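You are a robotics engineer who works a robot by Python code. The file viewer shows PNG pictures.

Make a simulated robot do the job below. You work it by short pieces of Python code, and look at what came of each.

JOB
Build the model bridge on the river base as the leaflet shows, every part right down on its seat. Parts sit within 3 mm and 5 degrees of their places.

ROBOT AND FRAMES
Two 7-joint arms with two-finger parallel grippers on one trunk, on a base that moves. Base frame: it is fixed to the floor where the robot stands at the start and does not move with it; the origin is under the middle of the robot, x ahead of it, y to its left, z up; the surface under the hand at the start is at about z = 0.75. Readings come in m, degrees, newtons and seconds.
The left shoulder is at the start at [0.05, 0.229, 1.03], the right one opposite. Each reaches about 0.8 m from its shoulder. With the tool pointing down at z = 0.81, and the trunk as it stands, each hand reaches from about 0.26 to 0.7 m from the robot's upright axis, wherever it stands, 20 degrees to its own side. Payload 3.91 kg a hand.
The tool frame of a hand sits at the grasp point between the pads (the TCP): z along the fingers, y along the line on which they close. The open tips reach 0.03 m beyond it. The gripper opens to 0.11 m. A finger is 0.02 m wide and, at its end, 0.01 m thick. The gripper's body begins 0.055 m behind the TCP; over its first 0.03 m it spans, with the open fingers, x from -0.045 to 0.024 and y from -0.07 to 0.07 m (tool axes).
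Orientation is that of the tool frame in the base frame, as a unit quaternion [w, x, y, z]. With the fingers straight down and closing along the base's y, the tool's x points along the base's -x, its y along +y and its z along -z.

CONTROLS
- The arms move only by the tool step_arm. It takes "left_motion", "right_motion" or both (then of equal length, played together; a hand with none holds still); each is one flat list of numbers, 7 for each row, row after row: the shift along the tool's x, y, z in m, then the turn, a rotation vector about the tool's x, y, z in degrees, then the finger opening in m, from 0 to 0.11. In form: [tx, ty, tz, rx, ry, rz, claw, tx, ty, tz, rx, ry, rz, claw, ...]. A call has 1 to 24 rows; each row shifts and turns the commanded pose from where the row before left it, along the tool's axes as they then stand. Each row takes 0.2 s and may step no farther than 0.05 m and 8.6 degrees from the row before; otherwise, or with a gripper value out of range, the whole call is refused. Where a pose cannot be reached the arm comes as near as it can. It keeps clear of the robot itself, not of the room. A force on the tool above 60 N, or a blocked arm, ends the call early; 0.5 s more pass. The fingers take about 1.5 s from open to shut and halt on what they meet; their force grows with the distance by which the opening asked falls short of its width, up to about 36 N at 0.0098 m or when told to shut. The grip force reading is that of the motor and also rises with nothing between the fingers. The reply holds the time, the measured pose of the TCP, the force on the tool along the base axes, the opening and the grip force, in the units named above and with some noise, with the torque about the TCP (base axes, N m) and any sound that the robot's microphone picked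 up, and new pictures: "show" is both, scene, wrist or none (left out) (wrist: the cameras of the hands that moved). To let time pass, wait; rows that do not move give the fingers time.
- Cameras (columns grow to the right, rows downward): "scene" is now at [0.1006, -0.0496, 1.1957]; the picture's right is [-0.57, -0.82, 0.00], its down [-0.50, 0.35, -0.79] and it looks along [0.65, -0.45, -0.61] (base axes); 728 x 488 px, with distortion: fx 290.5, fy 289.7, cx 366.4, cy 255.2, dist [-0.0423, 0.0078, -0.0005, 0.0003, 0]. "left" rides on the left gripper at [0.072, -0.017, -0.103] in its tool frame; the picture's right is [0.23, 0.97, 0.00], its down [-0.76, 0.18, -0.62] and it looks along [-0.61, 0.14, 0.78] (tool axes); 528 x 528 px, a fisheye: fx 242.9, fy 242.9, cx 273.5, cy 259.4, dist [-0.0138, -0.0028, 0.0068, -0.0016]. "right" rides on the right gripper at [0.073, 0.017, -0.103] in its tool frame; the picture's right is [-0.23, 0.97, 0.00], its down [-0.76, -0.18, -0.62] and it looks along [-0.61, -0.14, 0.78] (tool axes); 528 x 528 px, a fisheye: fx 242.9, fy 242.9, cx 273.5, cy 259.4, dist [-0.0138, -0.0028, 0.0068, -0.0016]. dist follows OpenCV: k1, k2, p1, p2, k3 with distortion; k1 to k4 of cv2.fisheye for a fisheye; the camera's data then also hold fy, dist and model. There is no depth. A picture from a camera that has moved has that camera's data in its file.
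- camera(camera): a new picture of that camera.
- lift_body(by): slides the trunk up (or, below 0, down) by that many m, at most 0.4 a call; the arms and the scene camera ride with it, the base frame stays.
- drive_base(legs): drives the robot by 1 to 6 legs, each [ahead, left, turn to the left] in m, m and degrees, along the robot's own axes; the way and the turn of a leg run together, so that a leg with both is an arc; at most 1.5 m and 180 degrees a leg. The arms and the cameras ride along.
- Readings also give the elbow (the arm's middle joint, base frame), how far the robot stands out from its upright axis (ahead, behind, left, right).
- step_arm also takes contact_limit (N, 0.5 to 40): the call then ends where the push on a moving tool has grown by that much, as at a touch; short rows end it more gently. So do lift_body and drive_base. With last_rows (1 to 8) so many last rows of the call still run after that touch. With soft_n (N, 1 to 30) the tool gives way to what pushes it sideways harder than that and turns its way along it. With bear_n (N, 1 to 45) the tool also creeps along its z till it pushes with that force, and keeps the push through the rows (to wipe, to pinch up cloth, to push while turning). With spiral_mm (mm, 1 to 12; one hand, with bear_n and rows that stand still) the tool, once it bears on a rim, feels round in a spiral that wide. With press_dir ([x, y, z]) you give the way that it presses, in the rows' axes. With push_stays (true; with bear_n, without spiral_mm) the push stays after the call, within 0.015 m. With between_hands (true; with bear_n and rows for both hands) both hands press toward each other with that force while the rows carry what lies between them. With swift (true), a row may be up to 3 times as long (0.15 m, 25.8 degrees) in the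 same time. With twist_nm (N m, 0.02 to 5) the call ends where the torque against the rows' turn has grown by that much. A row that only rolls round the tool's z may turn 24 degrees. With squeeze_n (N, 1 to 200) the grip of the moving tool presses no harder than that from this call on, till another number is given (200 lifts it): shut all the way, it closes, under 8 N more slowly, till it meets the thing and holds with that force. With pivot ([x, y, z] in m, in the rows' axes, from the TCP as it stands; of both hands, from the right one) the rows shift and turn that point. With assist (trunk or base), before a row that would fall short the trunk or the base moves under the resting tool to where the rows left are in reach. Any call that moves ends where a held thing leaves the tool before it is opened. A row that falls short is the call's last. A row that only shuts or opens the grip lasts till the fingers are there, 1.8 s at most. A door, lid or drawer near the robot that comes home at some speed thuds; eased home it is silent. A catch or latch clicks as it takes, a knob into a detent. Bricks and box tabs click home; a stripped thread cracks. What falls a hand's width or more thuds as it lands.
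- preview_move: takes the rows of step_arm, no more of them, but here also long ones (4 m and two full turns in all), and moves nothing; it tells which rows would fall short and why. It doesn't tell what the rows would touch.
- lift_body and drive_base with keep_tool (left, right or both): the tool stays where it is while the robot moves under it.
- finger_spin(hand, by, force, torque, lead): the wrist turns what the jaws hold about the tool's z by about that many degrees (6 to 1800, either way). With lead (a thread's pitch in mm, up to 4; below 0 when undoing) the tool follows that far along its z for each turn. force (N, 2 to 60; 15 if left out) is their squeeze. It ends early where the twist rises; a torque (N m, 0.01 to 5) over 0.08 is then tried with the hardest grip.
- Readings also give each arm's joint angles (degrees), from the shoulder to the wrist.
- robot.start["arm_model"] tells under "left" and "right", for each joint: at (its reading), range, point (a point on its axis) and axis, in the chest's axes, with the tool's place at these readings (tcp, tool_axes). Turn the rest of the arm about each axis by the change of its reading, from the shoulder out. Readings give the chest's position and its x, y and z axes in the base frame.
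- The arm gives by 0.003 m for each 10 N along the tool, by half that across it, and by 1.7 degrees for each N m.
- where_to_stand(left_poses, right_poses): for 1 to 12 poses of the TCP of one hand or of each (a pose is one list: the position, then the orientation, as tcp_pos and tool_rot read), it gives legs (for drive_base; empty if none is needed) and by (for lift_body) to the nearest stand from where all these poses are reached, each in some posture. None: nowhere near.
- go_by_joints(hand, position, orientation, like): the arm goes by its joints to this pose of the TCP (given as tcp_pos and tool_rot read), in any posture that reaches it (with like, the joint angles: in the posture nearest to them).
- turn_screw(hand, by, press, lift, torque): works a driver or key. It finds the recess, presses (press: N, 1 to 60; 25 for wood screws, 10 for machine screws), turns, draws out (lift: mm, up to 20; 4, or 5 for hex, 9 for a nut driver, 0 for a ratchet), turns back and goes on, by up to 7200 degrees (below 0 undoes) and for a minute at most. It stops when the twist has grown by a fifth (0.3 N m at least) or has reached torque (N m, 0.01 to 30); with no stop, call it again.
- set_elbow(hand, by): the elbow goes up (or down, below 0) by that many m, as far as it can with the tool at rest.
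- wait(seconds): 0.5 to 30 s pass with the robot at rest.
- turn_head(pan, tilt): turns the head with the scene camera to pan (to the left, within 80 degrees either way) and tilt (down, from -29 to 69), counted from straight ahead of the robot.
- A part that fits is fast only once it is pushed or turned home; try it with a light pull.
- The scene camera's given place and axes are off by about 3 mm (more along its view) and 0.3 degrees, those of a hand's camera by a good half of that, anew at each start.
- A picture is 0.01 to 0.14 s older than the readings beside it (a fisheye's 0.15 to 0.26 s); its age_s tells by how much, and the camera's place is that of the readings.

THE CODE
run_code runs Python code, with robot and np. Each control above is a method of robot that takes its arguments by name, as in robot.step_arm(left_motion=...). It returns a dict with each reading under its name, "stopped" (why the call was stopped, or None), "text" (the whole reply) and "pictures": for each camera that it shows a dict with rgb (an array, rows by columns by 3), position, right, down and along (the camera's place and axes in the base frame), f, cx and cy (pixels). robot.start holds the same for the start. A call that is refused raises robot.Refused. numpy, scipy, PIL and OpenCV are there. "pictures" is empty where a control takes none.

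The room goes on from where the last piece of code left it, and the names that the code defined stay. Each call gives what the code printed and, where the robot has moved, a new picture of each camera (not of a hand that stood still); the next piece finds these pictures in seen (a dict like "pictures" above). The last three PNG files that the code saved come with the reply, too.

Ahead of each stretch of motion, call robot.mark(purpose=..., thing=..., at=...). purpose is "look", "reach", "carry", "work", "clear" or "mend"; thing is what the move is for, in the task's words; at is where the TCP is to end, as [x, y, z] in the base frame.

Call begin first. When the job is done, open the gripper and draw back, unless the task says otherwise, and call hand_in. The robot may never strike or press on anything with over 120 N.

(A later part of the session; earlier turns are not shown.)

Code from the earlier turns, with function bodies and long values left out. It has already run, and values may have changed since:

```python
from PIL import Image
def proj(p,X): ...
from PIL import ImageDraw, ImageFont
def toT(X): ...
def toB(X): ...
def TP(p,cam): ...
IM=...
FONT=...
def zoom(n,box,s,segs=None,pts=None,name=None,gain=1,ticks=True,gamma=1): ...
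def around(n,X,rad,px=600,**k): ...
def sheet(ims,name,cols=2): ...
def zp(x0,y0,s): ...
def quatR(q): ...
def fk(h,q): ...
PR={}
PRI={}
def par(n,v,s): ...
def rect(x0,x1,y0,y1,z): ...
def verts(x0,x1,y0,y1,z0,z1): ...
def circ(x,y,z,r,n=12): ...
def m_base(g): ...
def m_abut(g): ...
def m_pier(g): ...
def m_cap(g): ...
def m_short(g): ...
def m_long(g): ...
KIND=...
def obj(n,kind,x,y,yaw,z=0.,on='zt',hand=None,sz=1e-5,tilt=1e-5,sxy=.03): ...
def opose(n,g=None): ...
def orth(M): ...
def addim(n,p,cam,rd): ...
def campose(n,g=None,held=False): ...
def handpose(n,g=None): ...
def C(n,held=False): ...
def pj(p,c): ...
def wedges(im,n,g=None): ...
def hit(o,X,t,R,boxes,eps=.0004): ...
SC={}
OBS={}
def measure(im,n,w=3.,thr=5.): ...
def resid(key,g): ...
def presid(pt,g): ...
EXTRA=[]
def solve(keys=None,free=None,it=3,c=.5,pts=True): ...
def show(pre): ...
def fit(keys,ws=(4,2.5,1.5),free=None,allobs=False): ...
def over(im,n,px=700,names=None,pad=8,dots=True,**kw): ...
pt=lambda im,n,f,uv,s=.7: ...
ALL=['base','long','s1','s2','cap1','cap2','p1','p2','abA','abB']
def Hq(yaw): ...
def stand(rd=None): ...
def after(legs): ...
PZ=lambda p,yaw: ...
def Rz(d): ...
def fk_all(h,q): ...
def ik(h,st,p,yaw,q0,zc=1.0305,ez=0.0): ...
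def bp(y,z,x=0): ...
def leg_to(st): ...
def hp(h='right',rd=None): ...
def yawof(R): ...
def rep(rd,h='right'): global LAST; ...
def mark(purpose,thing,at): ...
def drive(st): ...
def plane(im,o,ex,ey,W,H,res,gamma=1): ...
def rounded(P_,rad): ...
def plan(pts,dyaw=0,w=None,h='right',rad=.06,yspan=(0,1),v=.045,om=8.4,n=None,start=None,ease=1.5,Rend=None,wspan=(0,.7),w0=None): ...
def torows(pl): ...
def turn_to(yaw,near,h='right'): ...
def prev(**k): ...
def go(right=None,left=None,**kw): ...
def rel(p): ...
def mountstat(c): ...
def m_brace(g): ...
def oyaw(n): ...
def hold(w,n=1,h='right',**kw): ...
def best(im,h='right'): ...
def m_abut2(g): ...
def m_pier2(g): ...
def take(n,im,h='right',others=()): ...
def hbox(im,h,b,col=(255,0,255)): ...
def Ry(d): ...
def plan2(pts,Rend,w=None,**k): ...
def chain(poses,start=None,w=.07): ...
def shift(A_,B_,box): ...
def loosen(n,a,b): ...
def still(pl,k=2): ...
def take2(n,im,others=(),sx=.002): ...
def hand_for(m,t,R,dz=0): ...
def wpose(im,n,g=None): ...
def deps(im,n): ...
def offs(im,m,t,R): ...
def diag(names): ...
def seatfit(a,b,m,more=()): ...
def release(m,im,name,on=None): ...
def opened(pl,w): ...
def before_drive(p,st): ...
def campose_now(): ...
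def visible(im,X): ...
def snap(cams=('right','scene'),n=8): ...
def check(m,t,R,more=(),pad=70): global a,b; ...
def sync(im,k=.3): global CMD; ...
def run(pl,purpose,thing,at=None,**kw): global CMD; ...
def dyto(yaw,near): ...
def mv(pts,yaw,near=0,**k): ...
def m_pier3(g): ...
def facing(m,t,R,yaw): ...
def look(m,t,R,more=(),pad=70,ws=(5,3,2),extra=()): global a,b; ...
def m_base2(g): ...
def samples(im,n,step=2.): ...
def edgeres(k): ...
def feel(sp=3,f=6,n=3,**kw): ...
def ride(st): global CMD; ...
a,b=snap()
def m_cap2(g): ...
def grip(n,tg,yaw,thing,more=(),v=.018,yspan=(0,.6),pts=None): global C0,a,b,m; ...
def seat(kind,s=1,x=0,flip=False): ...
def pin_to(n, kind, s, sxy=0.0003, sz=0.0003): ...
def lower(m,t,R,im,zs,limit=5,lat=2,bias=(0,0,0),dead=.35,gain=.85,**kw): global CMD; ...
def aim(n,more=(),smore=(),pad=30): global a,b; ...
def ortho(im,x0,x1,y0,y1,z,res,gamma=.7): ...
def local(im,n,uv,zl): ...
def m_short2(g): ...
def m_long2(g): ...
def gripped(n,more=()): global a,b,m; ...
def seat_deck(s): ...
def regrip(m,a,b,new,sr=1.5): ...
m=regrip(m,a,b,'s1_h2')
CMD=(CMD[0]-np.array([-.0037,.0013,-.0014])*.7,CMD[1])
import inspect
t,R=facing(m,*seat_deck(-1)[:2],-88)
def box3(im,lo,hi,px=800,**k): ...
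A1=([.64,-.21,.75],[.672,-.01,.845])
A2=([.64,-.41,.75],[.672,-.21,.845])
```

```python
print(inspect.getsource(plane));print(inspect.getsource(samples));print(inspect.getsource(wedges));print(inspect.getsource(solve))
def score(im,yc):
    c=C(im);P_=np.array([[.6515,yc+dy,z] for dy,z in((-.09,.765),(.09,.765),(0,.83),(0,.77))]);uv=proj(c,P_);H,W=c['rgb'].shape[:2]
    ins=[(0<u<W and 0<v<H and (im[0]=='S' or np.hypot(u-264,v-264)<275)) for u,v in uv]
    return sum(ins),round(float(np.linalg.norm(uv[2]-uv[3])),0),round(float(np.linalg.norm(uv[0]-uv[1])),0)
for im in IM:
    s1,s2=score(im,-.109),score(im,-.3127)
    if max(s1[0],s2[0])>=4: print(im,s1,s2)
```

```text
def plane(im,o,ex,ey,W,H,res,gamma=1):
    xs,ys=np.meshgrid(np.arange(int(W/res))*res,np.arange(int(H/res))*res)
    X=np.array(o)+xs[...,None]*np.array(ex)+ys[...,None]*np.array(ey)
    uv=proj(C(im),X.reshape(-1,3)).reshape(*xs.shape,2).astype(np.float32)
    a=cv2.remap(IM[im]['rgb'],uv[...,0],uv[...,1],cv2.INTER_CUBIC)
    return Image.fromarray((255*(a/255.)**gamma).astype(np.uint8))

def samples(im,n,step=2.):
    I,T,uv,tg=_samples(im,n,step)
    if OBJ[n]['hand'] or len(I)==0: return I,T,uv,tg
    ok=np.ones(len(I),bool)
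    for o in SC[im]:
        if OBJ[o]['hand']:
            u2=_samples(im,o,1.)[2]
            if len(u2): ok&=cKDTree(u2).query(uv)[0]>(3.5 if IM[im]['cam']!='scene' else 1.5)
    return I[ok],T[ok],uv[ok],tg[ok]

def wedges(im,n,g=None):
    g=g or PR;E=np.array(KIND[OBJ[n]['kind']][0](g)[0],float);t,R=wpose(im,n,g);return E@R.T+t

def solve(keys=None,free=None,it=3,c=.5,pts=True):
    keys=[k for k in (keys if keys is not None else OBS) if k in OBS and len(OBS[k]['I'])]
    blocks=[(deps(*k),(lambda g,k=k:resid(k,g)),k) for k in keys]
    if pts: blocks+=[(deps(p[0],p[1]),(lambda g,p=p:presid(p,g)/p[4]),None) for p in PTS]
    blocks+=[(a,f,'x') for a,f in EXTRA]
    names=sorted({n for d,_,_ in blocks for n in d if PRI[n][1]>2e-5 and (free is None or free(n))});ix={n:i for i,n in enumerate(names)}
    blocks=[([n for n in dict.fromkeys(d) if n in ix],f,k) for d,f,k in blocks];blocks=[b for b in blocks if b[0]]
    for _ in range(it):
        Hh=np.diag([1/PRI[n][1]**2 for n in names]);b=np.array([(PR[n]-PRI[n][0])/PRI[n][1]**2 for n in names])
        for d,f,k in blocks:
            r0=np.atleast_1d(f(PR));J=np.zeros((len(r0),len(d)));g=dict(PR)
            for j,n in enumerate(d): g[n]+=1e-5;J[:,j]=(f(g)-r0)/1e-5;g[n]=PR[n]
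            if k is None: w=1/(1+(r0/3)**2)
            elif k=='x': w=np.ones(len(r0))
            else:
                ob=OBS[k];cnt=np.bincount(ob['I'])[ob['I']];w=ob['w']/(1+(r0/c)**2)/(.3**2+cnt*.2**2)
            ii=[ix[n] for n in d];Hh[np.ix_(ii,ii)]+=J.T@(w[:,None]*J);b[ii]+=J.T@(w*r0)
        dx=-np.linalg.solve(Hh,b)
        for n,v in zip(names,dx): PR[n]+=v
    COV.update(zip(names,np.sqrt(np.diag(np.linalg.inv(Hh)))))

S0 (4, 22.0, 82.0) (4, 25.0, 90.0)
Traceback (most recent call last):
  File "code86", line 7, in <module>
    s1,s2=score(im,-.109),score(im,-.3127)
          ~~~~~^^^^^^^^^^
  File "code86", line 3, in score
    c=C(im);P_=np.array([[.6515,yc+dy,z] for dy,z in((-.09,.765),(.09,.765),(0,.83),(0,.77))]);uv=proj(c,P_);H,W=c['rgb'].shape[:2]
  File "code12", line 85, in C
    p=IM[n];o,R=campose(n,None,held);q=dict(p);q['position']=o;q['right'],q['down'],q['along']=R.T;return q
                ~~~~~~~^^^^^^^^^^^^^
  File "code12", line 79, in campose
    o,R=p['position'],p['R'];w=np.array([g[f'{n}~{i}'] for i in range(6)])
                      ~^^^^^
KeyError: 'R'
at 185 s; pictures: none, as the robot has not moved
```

```python
for im in IM:
    try: s1,s2=score(im,-.109),score(im,-.3127)
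    except Exception: continue
    if max(s1[0],s2[0])>=4: print(im,s1,s2)
```

```text
S0 (4, 22.0, 82.0) (4, 25.0, 90.0)
S2 (4, 23.0, 83.0) (4, 26.0, 89.0)
R0 (np.int64(4), 28.0, 70.0) (np.int64(1), 24.0, 44.0)
R2 (np.int64(4), 28.0, 108.0) (np.int64(4), 27.0, 73.0)
R3 (np.int64(4), 29.0, 67.0) (np.int64(1), 25.0, 38.0)
S3 (4, 33.0, 124.0) (np.int64(1), 52.0, 171.0)
R4 (np.int64(4), 31.0, 121.0) (np.int64(4), 30.0, 80.0)
S4 (4, 33.0, 124.0) (np.int64(1), 53.0, 172.0)
R5 (np.int64(4), 50.0, 157.0) (np.int64(4), 42.0, 93.0)
S5 (4, 33.0, 124.0) (np.int64(1), 53.0, 172.0)
R6 (np.int64(4), 28.0, 69.0) (np.int64(4), 22.0, 37.0)
S6 (4, 33.0, 124.0) (np.int64(1), 53.0, 173.0)
R7 (np.int64(4), 28.0, 69.0) (np.int64(4), 22.0, 36.0)
S7 (4, 33.0, 124.0) (np.int64(1), 53.0, 173.0)
R8 (np.int64(4), 40.0, 132.0) (np.int64(1), 31.0, 60.0)
S8 (4, 33.0, 124.0) (np.int64(1), 53.0, 173.0)
S9 (4, 33.0, 124.0) (np.int64(1), 53.0, 172.0)
R10 (np.int64(4), 41.0, 129.0) (np.int64(1), 31.0, 59.0)
S10 (4, 33.0, 124.0) (np.int64(1), 53.0, 173.0)
R11 (np.int64(4), 25.0, 24.0) (np.int64(4), 19.0, 14.0)
S11 (4, 33.0, 124.0) (np.int64(1), 53.0, 172.0)
R12 (np.int64(4), 25.0, 25.0) (np.int64(4), 19.0, 14.0)
S12 (4, 33.0, 124.0) (np.int64(1), 52.0, 171.0)
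R13 (np.int64(4), 25.0, 24.0) (np.int64(4), 19.0, 13.0)
S13 (4, 33.0, 124.0) (np.int64(1), 52.0, 171.0)
R14 (np.int64(4), 55.0, 173.0) (np.int64(4), 51.0, 136.0)
S14 (4, 33.0, 124.0) (np.int64(1), 52.0, 171.0)
R15 (np.int64(4), 15.0, 14.0) (np.int64(4), 12.0, 10.0)
R16 (np.int64(4), 15.0, 13.0) (np.int64(4), 12.0, 9.0)
R18 (np.int64(4), 17.0, 17.0) (np.int64(4), 14.0, 11.0)
R19 (np.int64(4), 17.0, 17.0) (np.int64(4), 14.0, 11.0)
R20 (np.int64(4), 48.0, 107.0) (np.int64(4), 31.0, 40.0)
R21 (np.int64(4), 22.0, 29.0) (np.int64(4), 17.0, 17.0)
R22 (np.int64(4), 22.0, 29.0) (np.int64(4), 17.0, 17.0)
R23 (np.int64(4), 22.0, 29.0) (np.int64(4), 17.0, 17.0)
R24 (np.int64(4), 22.0, 28.0) (np.int64(4), 17.0, 17.0)
R25 (np.int64(4), 36.0, 72.0) (np.int64(4), 47.0, 141.0)
S25 (4, 32.0, 131.0) (np.int64(1), 54.0, 202.0)
R26 (np.int64(4), 39.0, 73.0) (np.int64(4), 53.0, 151.0)
S26 (4, 32.0, 131.0) (np.int64(1), 54.0, 202.0)
S27 (4, 32.0, 130.0) (np.int64(1), 53.0, 202.0)
S28 (4, 32.0, 130.0) (np.int64(1), 53.0, 201.0)
S29 (4, 32.0, 130.0) (np.int64(1), 53.0, 201.0)
S30 (4, 32.0, 131.0) (np.int64(1), 54.0, 204.0)
S31 (4, 32.0, 131.0) (np.int64(1), 54.0, 202.0)
R34 (np.int64(2), 54.0, 170.0) (np.int64(4), 39.0, 95.0)
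R35 (np.int64(1), 63.0, 188.0) (np.int64(4), 42.0, 98.0)
R36 (np.int64(4), 18.0, 23.0) (np.int64(4), 15.0, 15.0)
R37 (np.int64(4), 19.0, 23.0) (np.int64(4), 15.0, 15.0)
R38 (np.int64(4), 24.0, 245.0) (np.int64(2), 56.0, 144.0)
R39 (np.int64(4), 56.0, 308.0) (np.int64(1), 74.0, 151.0)
R40 (np.int64(4), 15.0, 16.0) (np.int64(4), 13.0, 11.0)
R41 (np.int64(4), 15.0, 16.0) (np.int64(4), 13.0, 11.0)
R42 (np.int64(4), 15.0, 16.0) (np.int64(4), 13.0, 11.0)
R45 (np.int64(4), 23.0, 36.0) (np.int64(4), 18.0, 21.0)
R46 (np.int64(4), 23.0, 35.0) (np.int64(4), 18.0, 21.0)
R47 (np.int64(4), 23.0, 35.0) (np.int64(4), 18.0, 21.0)
at 185 s; pictures: none, as the robot has not moved
```

```python
def side(im,yc,x=.6515,res=.00025,gamma=.7,z0=.745,z1=.85,hw=.11,segs=None):
    I_=plane(im,[x,yc+hw,z1],(0,-1,0),(0,0,-1),2*hw,z1-z0,res,gamma);d=ImageDraw.Draw(I_)
    for z in np.arange(np.ceil(z0*100),z1*100): Y=(z1-z/100)/res;d.line([0,Y,12,Y],fill=(255,0,255));d.text((14,Y-7),str(int(z*10)),fill=(255,0,255),font=FONT)
    for y in np.arange(-10,11): X=(hw-y/100)/res;d.line([X,0,X,12],fill=(255,0,255));d.text((X-14,12),str(int(y*10)),fill=(255,0,255),font=FONT) if int(y)%2==0 else None
    d.text((50,40),im,fill=(0,0,255),font=FONT)
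    return I_
sheet([side('R14',-.109),side('R14',-.3127),side('R5',-.109),side('R26',-.3127),side('S3',-.109),side('R25',-.3127),side('R39',-.109),side('R31',-.3127)],'a.png')
```

```text
at 185 s; pictures: a.png
```

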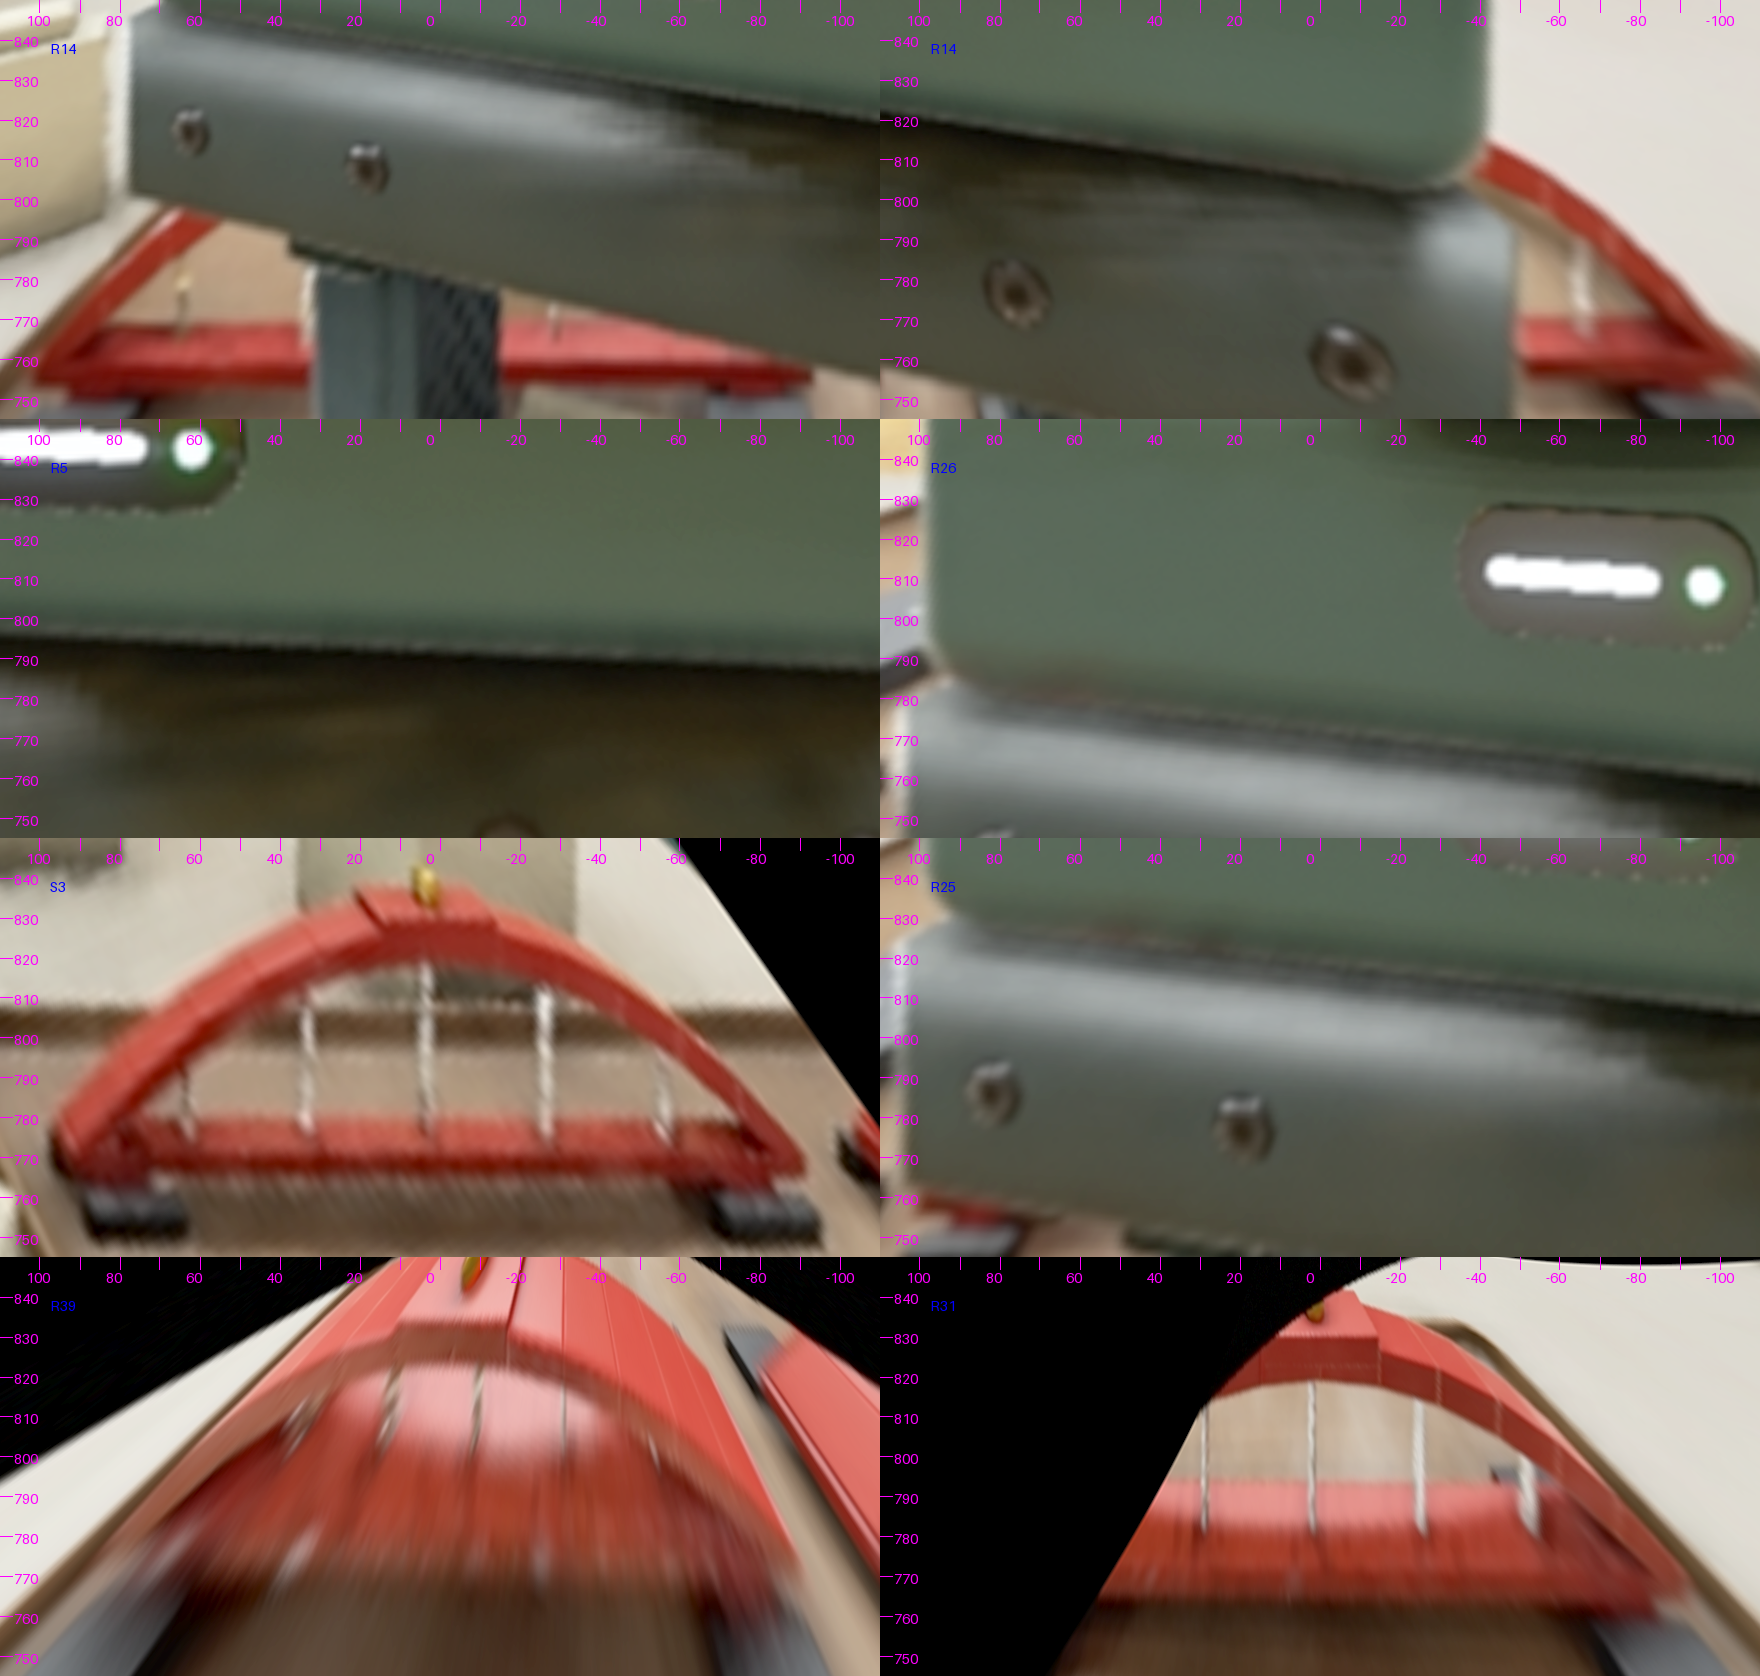

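```python
for k,v,s in [('t',.0048,.001),('L',.09,.002),('b',.006,.001),('z0',.003,.002),('r',.055,.003),('w',.004,.001),('p',.0657,.002),('q',.015,.001),('f',.011,.001),('fy',.078,.001),('fw',.006,.001),('e',.09,.003)]: par('H_'+k,v,s)
def m_arch(g):
    t,L,b_,z0,r,w,p,q,f,fy,fw,e=[g['H_'+k] for k in 't L b z0 r w p q f fy fw e'.split()]
    ys=np.linspace(-L,L,13);zs=z0+r*(1-(ys/L)**2);E=[];B=[]
    for i in range(12):
        A_=np.array([ys[i],zs[i]]);B_=np.array([ys[i+1],zs[i+1]]);d=(B_-A_)/np.linalg.norm(B_-A_);n=np.array([-d[1],d[0]])
        for sx in (-t,t):
            if i not in (5,6): E.append(((sx,*(A_+n*w)),(sx,*(B_+n*w))))
            if i not in (0,11): E.append(((sx,*(A_-n*w)),(sx,*(B_-n*w))))
        h=w/abs(d[0]);sl=d[1]/d[0]
        for k in range(5):
            y0=ys[i]+k*(ys[1]-ys[0])/5;y1=y0+(ys[1]-ys[0])/5;za,zb=zs[i]+sl*(y0-ys[i]),zs[i]+sl*(y1-ys[i])
            B.append((-t,t,y0,y1,max(za,zb)-h,min(za,zb)+h))
    E+=rect(-t,t,-q,q,p);B.append((-t,t,-q,q,p-.008,p))
    for sx in (-t,t):
        E+=[((sx,-.07,b_),(sx,.07,b_)),((sx,-.068,0),(sx,.068,0))]
    B.append((-t,t,-e,e,0,b_))
    for s in (-1,1): B.append((-t,t,s*fy-fw,s*fy+fw,-f,0))
    return E,B
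KIND['arch']=(m_arch,'H_')
obj('a1','arch',.657,-.109,0,z=.0145,sz=.002,tilt=np.radians(1));obj('a2','arch',.656,-.3127,0,z=.0145,sz=.002,tilt=np.radians(1))
ALL+=['a1','a2']
for im in SC:
    for n in ('a1','a2'):
        if n not in SC[im]: SC[im].append(n)
EXTRA.append((['a1.z','a2.z'],lambda g:(g['a1.z']-g['a2.z'])/.0001))
sheet([over('S3','a1',800),over('S2','a2',800),over('R38','a1',800),over('R31','a2',800),over('R39','a1',800),over('R30','a2',800)],'a.png')
```

```text
at 185 s; pictures: none, as the robot has not moved
```

View /tmp/a.png

```text
The path /tmp/a.png does not exist. Please provide a valid path.
```

```python
import os;print(os.getcwd())
sheet([over('S3','a1',800),over('S2','a2',800),over('R38','a1',800),over('R31','a2',800),over('R39','a1',800),over('R30','a2',800)],'c.png')
```

```text
/workdir/runs/start0
at 185 s; pictures: none, as the robot has not moved
```

```python
print(Image.open('c.png').size)
sheet([over('S3','a1',800),over('S2','a2',800)],'a.png');sheet([over('R38','a1',800),over('R31','a2',800),over('R39','a1',800),over('R30','a2',800)],'b.png')
```

```text
(1606, 2055)
at 185 s; pictures: a.png, b.png
```

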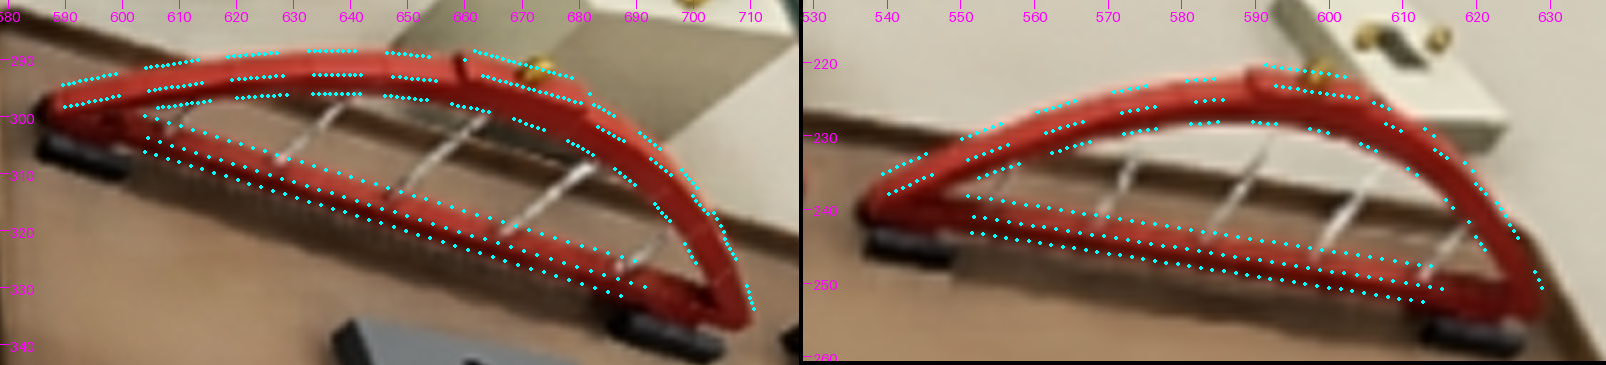

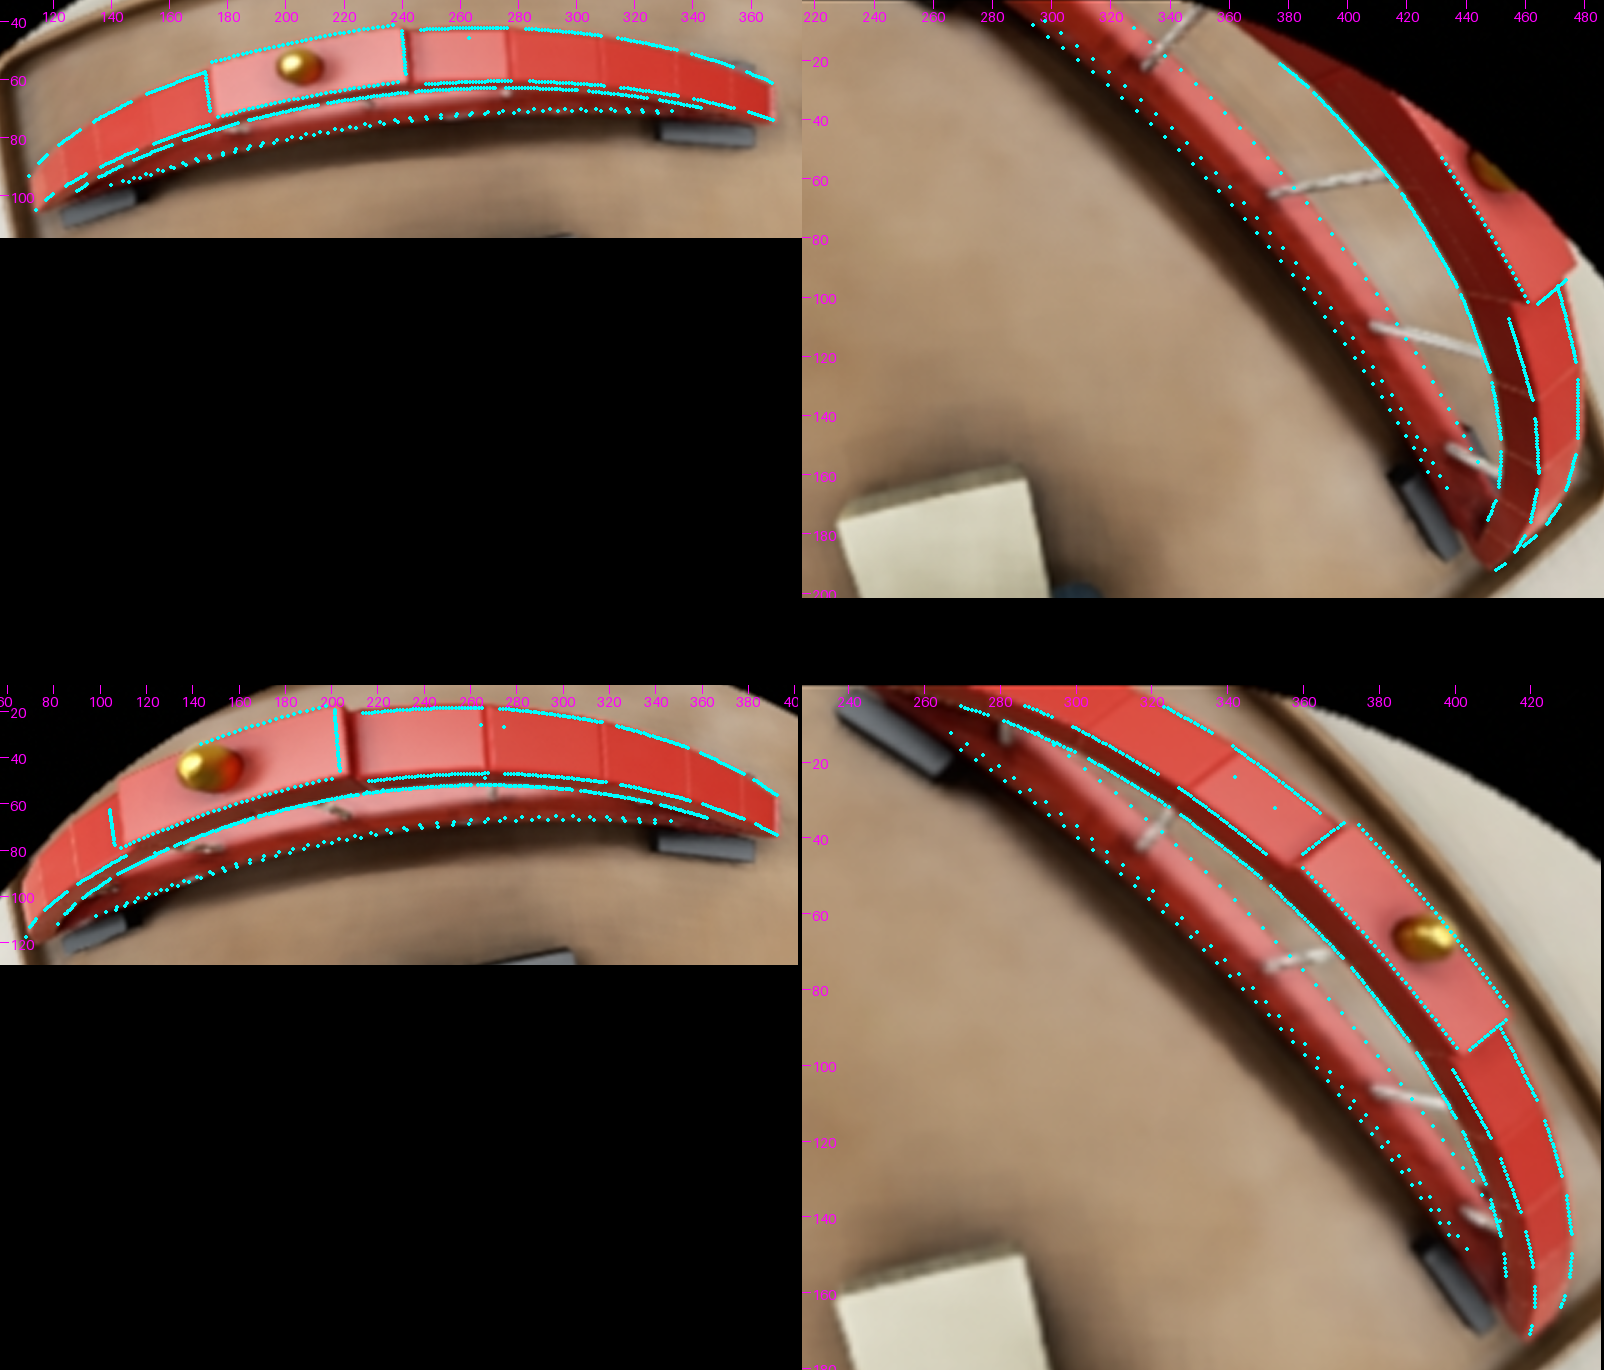

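```python
keys=[('S3','a1'),('S2','a1'),('S2','a2'),('S25','a1'),('S30','a1'),('R38','a1'),('R39','a1'),('R30','a2'),('R31','a2'),('R34','a2'),('R35','a2')]
fit(keys,(3,2.5,2),free=lambda n:n.startswith(('H_','a1.','a2.')))
fit(keys,(1.5,1.2),allobs=True)
show('H_');show('a1.');show('a2.');show('zt');show(('scene','right'))
sheet([over('R38','a1',800),over('R31','a2',700),over('R39','a1',800),over('R30','a2',700)],'b.png')
sheet([over('S25','a1',800),over('R34','a2',500)],'a.png')
```

```text
{('S3', 'a1'): (233, 0.17), ('S2', 'a1'): (128, 0.13), ('S2', 'a2'): (155, 0.14), ('S25', 'a1'): (244, 0.1), ('S30', 'a1'): (242, 0.22), ('R38', 'a1'): (384, 0.39), ('R39', 'a1'): (488, 0.4), ('R30', 'a2'): (382, 0.31), ('R31', 'a2'): (276, 0.69), ('R34', 'a2'): (122, 0.15), ('R35', 'a2'): (93, 0.23)}
{('S3', 'a1'): (228, 0.14), ('S2', 'a1'): (124, 0.11), ('S2', 'a2'): (151, 0.11), ('S25', 'a1'): (239, 0.1), ('S30', 'a1'): (240, 0.1), ('R38', 'a1'): (385, 0.2), ('R39', 'a1'): (474, 0.22), ('R30', 'a2'): (346, 0.2), ('R31', 'a2'): (266, 0.36), ('R34', 'a2'): (115, 0.14), ('R35', 'a2'): (90, 0.13)}
H_t=4.9(0.0)  H_L=88.3(0.9)  H_b=5.6(0.2)  H_z0=3.3(1.1)  H_r=54.7(1.1)  H_w=4.2(0.0)  H_p=64.4(0.3)  H_q=14.8(0.1)  H_f=11.0(1.0)  H_fy=78.0(1.0)  H_fw=6.0(1.0)  H_e=90.0(3.0)
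a1.x=656.5(0.3)  a1.y=-109.1(0.3)  a1.z=14.4(0.3)  a1.yaw=0.03(0.08)  a1.rx=0.35(0.09)  a1.ry=0.57(0.12)
a2.x=655.8(0.4)  a2.y=-313.1(0.4)  a2.z=14.4(0.3)  a2.yaw=0.00(0.10)  a2.rx=0.14(0.13)  a2.ry=0.39(0.15)
zt=750.6(0.4)  ztray=3.3(0.2)
scene0=3.3(0.3)  scene1=0.8(0.4)  scene2=-9.1(0.4)  scene3=0.29(0.03)  scene4=-0.35(0.03)  scene5=0.29(0.02)  right0=-0.7(0.1)  right1=2.1(0.2)  right2=-5.1(0.3)  right3=-0.18(0.03)  right4=0.09(0.03)  right5=-0.23(0.03)
at 185 s; pictures: b.png, a.png
```

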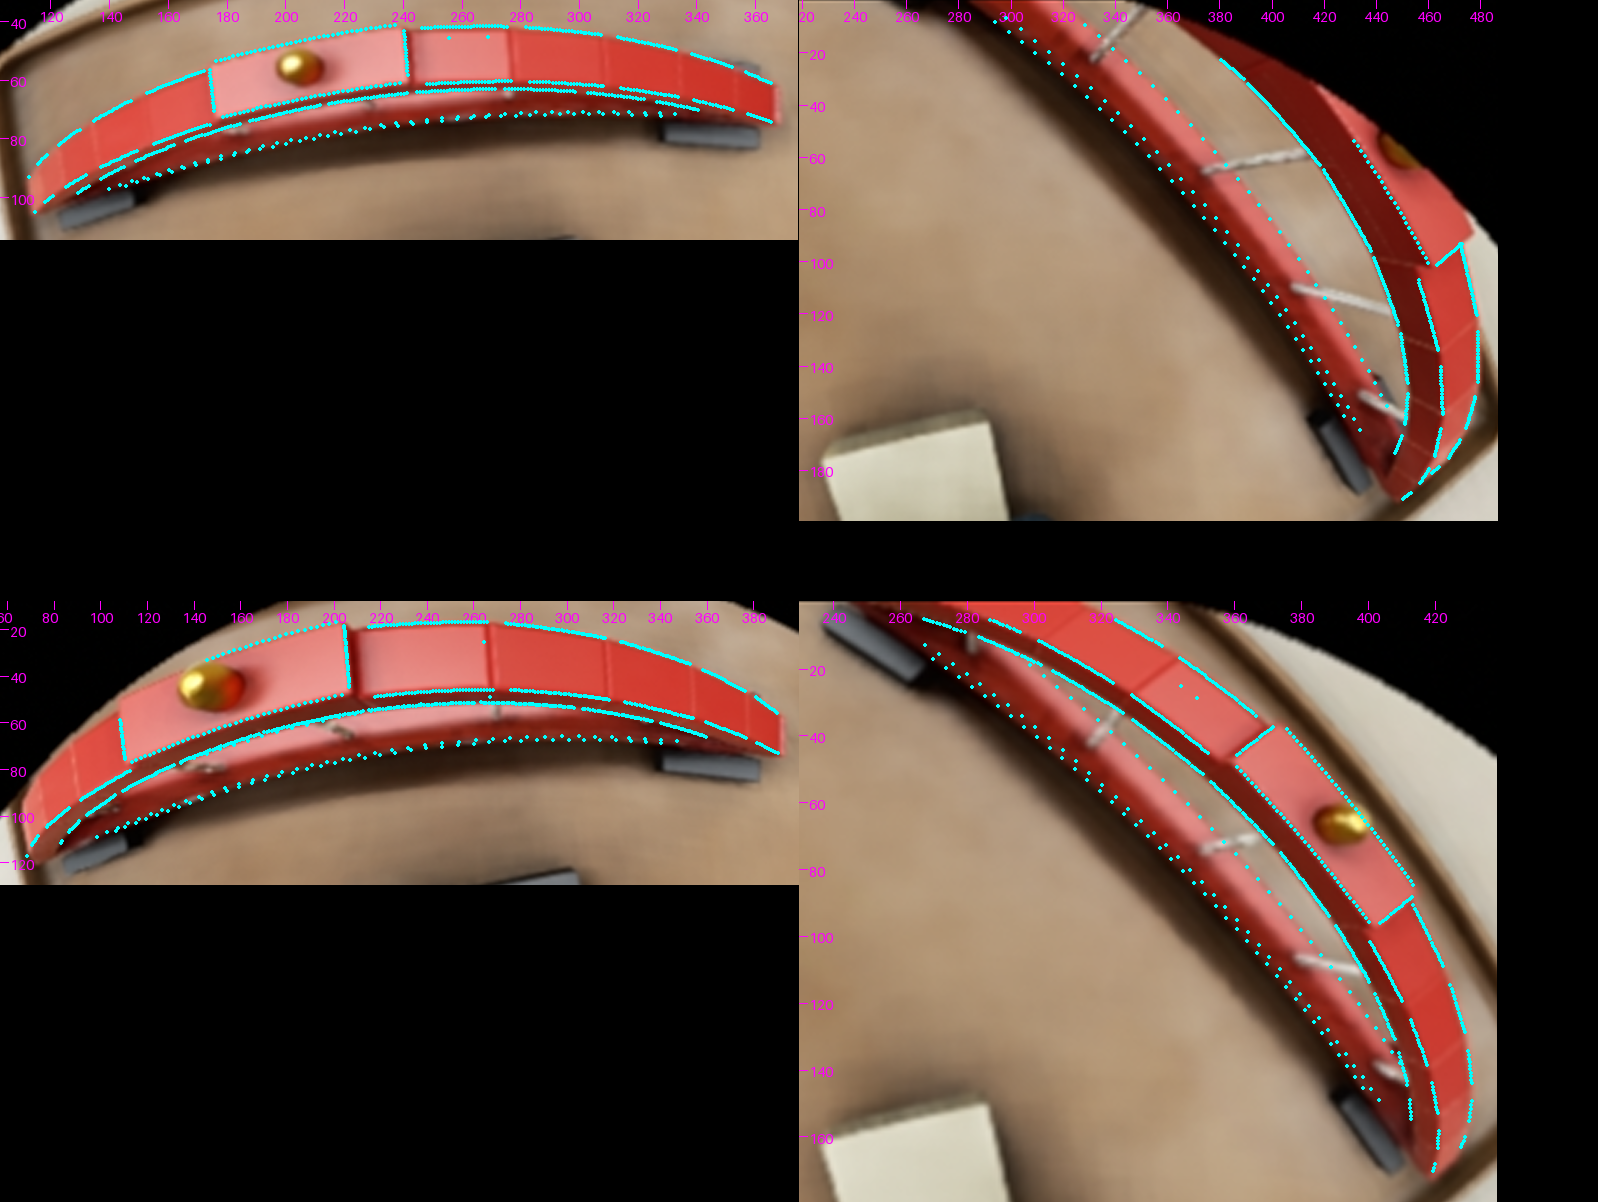

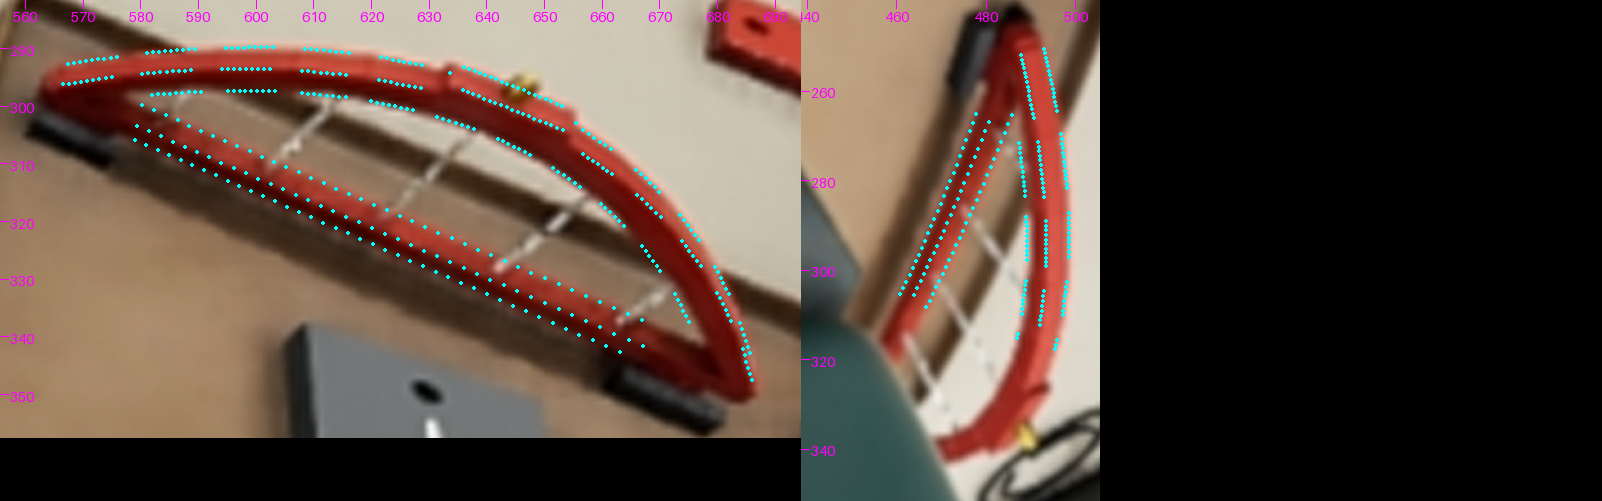

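```python
show('F_')
print(IM['R38']['hands']['right'])
sheet([zoom('R38',(120,170,420,330),2.9,gamma=.6),zoom('R0',(60,170,460,330),2.2,gamma=.6)],'a.png')
def handcrop(im,px=560):
    p,Rm=IM[im]['hands']['right'][:2];return box3(im,np.array(p)-[.07,.07,.04],np.array(p)+[.07,.07,.09],px,gamma=.7)
sheet([handcrop(i) for i in ('S0','S2','S6','S15','S21','S27')],'b.png',3)
```

```text
F_x=9.7(0.1)  F_o=1.2(0.2)  F_z=30.5(0.4)  F_sx=-23.2(0.5)  F_sz=63.5(0.5)  F_s1=25.4(0.3)  F_s2=46.3(0.5)
(array([ 0.5598, -0.1317,  0.8331]), array([[-0.9869,  0.1611,  0.0045],
       [-0.1611, -0.9869,  0.0002],
       [ 0.0044, -0.0005,  1.    ]]), 0.0803, array([ 0.2614, -0.1168,  1.0331]))
at 185 s; pictures: a.png, b.png
```

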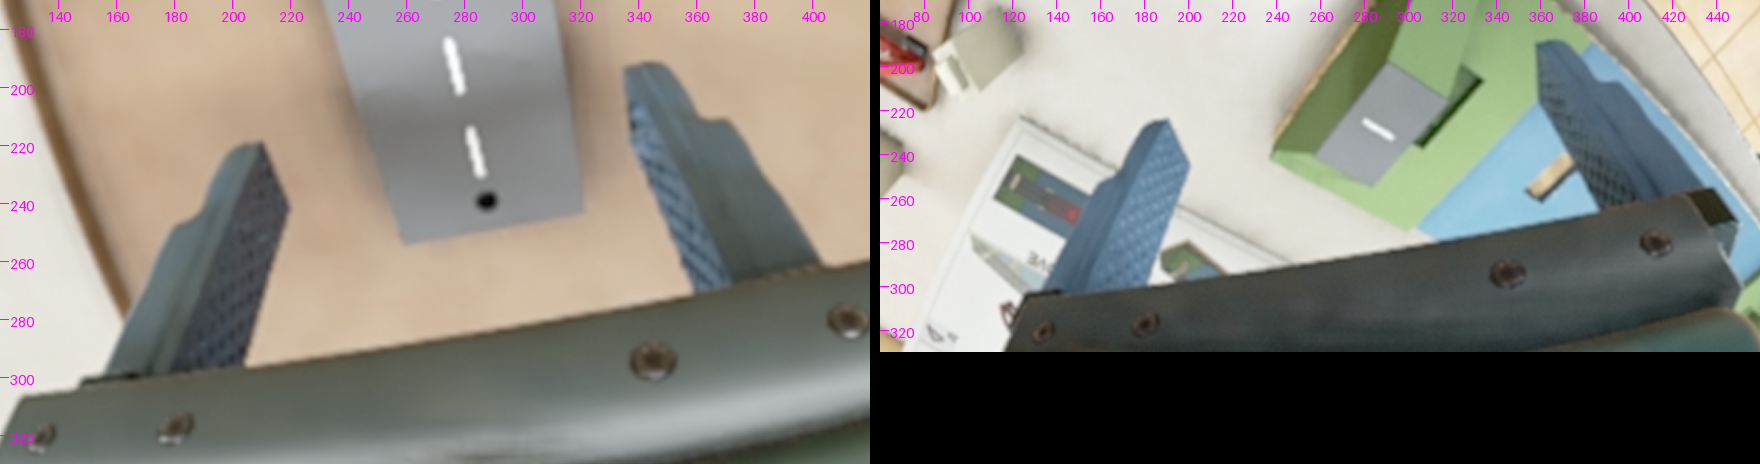

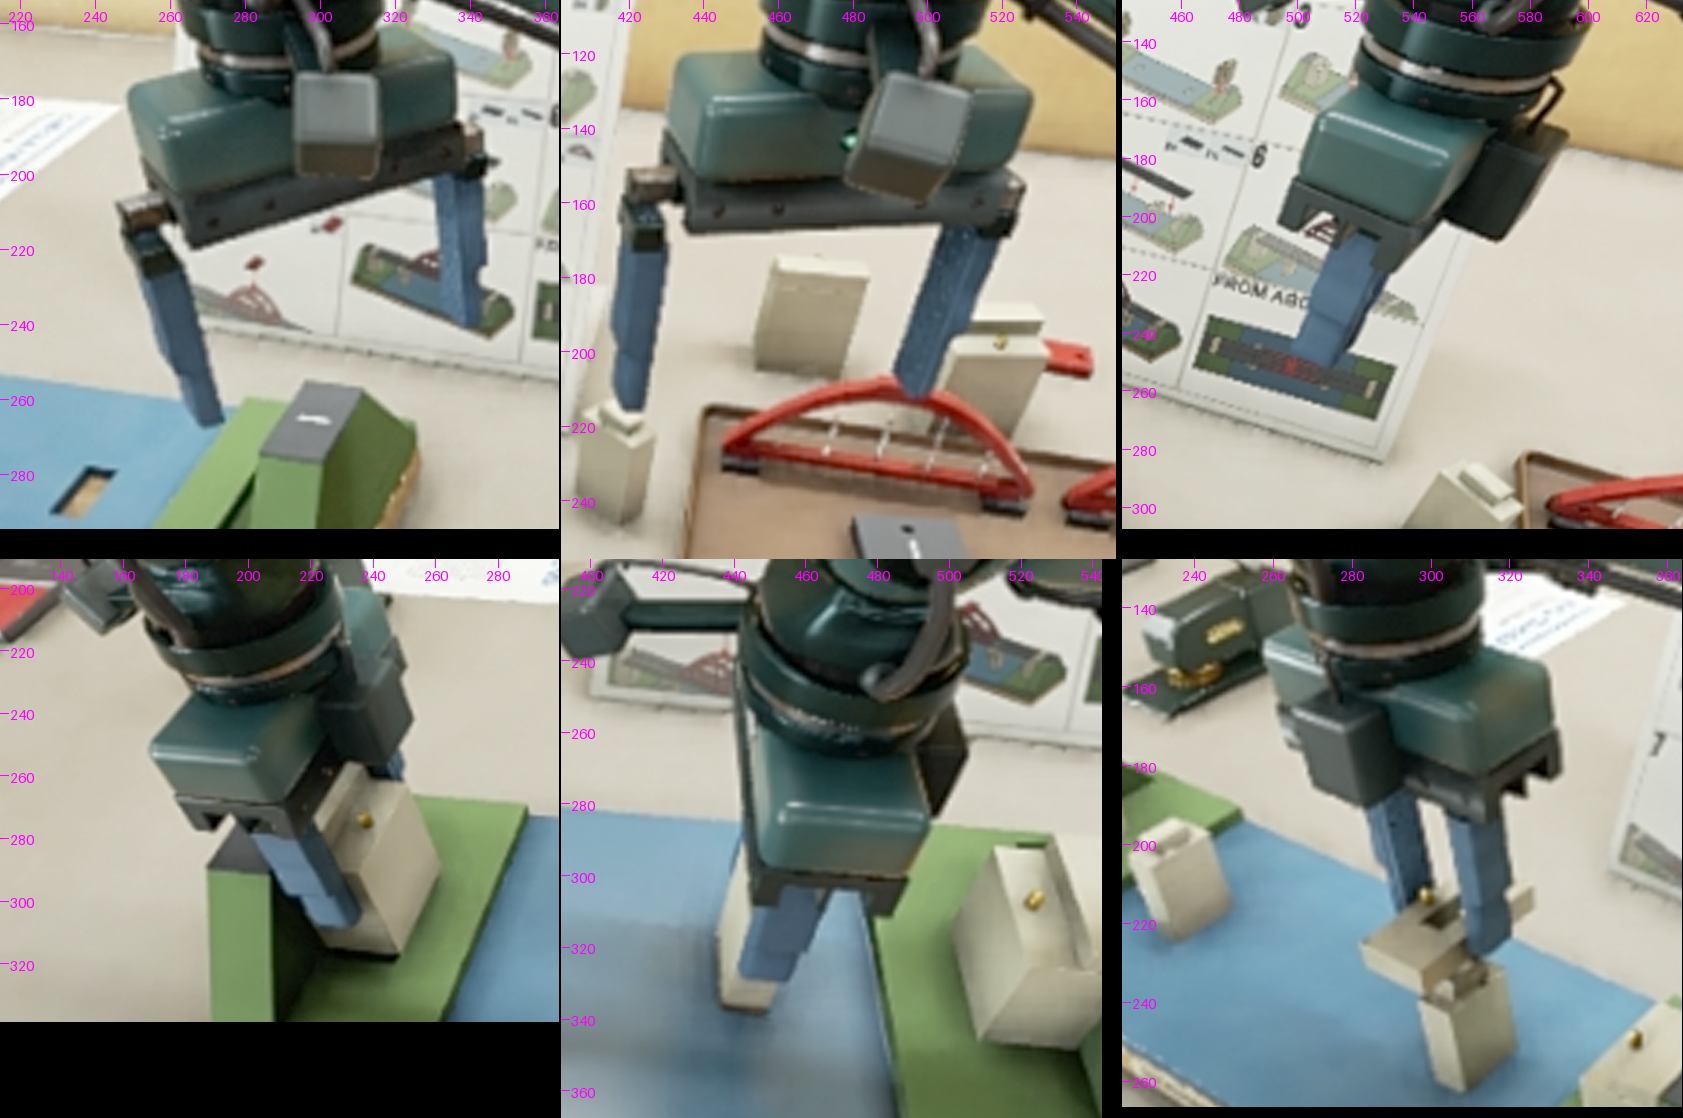

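```python
for n in ('a1','a2'): PRI[n+'.rx']=(0,np.radians(.12));PRI[n+'.ry']=(0,np.radians(.3))
sync(a);release(m,a,'DR');PRI['DR.z']=(PR['DM.z'],.002);PR['DR.z']=PR['DM.z']
p0=CMD[0].copy();t1,R1=opose('a1');hv=np.array([t1[0],t1[1],.868])
pl=mv([p0+[0,0,.05],[.56,.10,.925],hv+[0,.015,.035],hv],-90,0,w=.076,rad=.03,v=.045,ease=3)
rows=[(p,R_,.076 if i<3 else .04) for i,(p,R_,w) in enumerate(pl[1])]
pl=still(opened((pl[0],rows),.076),2)
for p,R_,w in pl[1]: print(p.round(3),round(yawof(R_),1),w)
print(robot.preview_move(right_motion=torows(pl))['text'])
```

```text
cmd-vs-seen [-1.2 -0.5  2.5] [-0.07 -0.04  0.01]
[0.463 0.361 0.881] -88.3 0.076
[0.463 0.361 0.888] -88.4 0.076
[0.463 0.361 0.908] -88.4 0.076
[0.47  0.341 0.93 ] -88.5 0.076
[0.485 0.3   0.93 ] -88.6 0.04
[0.501 0.258 0.929] -88.8 0.04
[0.517 0.216 0.928] -88.9 0.04
[0.533 0.174 0.927] -89.0 0.04
[0.548 0.131 0.926] -89.2 0.04
[0.565 0.09  0.924] -89.3 0.04
[0.585 0.05  0.919] -89.4 0.04
[0.605 0.01  0.915] -89.6 0.04
[ 0.625 -0.031  0.91 ] -89.7 0.04
[ 0.644 -0.07   0.906] -89.8 0.04
[ 0.655 -0.096  0.891] -89.9 0.04
[ 0.657 -0.106  0.874] -90.0 0.04
[ 0.657 -0.109  0.868] -90.0 0.04
[ 0.657 -0.109  0.868] -90.0 0.04
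[ 0.657 -0.109  0.868] -90.0 0.04
every row is in reach
at 185 s; pictures: scene
```

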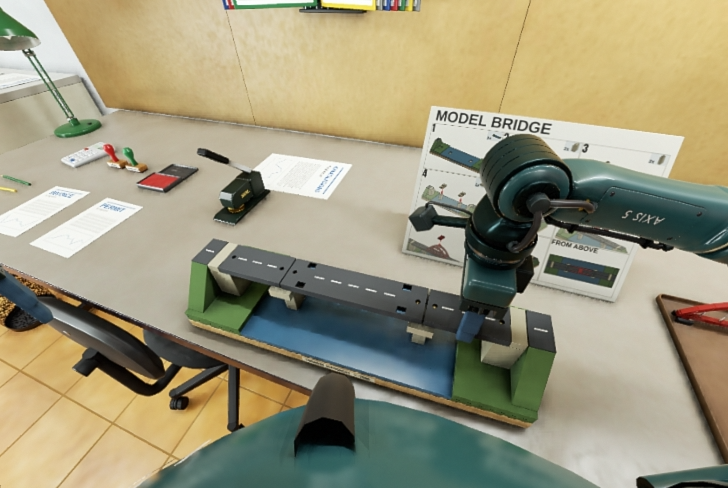

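```python
mark('clear','short deck',p0);hold(.076)
pl=(pl[0],pl[1][1:])
run(pl,'reach','arch',at=[t1[0],t1[1],t1[2]+.032])
aim('a1',more=(),smore=('DR','DM'))
```

```text
t 185.1 stopped None | pos [0.4641 0.3612 0.8775] yaw -88.44 tilt [0.04 0.11] F [ 0.2  0.6 -0.1] M [-0.03 -0.01  0.02] w 0.0761 gf 0.0 q [80.3, 50.0, -72.9, 133.1, -87.9, 101.4, 15.0] elbow [0.53 0.08 1.01] stand [ 0.103  0.382 24.2  ]
   >> ["right joints allow a turn about the tool's z of: [150.0, -180.0]"]
t 188.8 stopped None | pos [ 0.6547 -0.108   0.8646] yaw -89.89 tilt [0. 0.] F [0.  0.4 0.1] M [0.   0.04 0.02] w 0.04 gf 0.1 q [72.5, 97.4, -70.7, 74.3, -88.4, 92.5, -88.5] elbow [ 0.36 -0.1   1.04] stand [ 0.103  0.382 24.2  ]
   >> ["right joints allow a turn about the tool's z of: [260.0, -80.0]"]
pictures ['R48', 'S48']
{('R48', 'a1'): (277, 0.46)}
{('S48', 'base'): (300, 0.13)}
{('R48', 'a1'): (270, 0.25), ('S48', 'base'): (297, 0.13), ('S48', 'DR'): (184, 0.12), ('S48', 'DM'): (200, 0.18)}
zt=750.6(0.4)  ztray=3.4(0.2)
a1.x=656.7(0.3)  a1.y=-109.3(0.3)  a1.z=14.2(0.3)  a1.yaw=-0.15(0.07)  a1.rx=0.13(0.07)  a1.ry=0.29(0.10)
DR.x=463.0(0.7)  DR.y=360.7(0.3)  DR.z=98.6(0.9)  DR.yaw=-178.06(0.47)  DR.rx=0.33(0.60)  DR.ry=0.08(0.56)
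DM.x=457.4(0.2)  DM.y=528.9(0.2)  DM.z=98.7(0.3)  DM.yaw=2.09(0.06)  DM.rx=-0.24(0.07)  DM.ry=-0.29(0.19)
R48 fit-cam [ 1.1 -0.1 -0.8] [0.02 0.02 0.19] fit-reading [-1.7 -1.1  2. ]
cmd-vs-seen [-3.5 -0.1 -1.4] [-0.02  0.08  0.33]
at 189 s; pictures: scene, right, a.png
```

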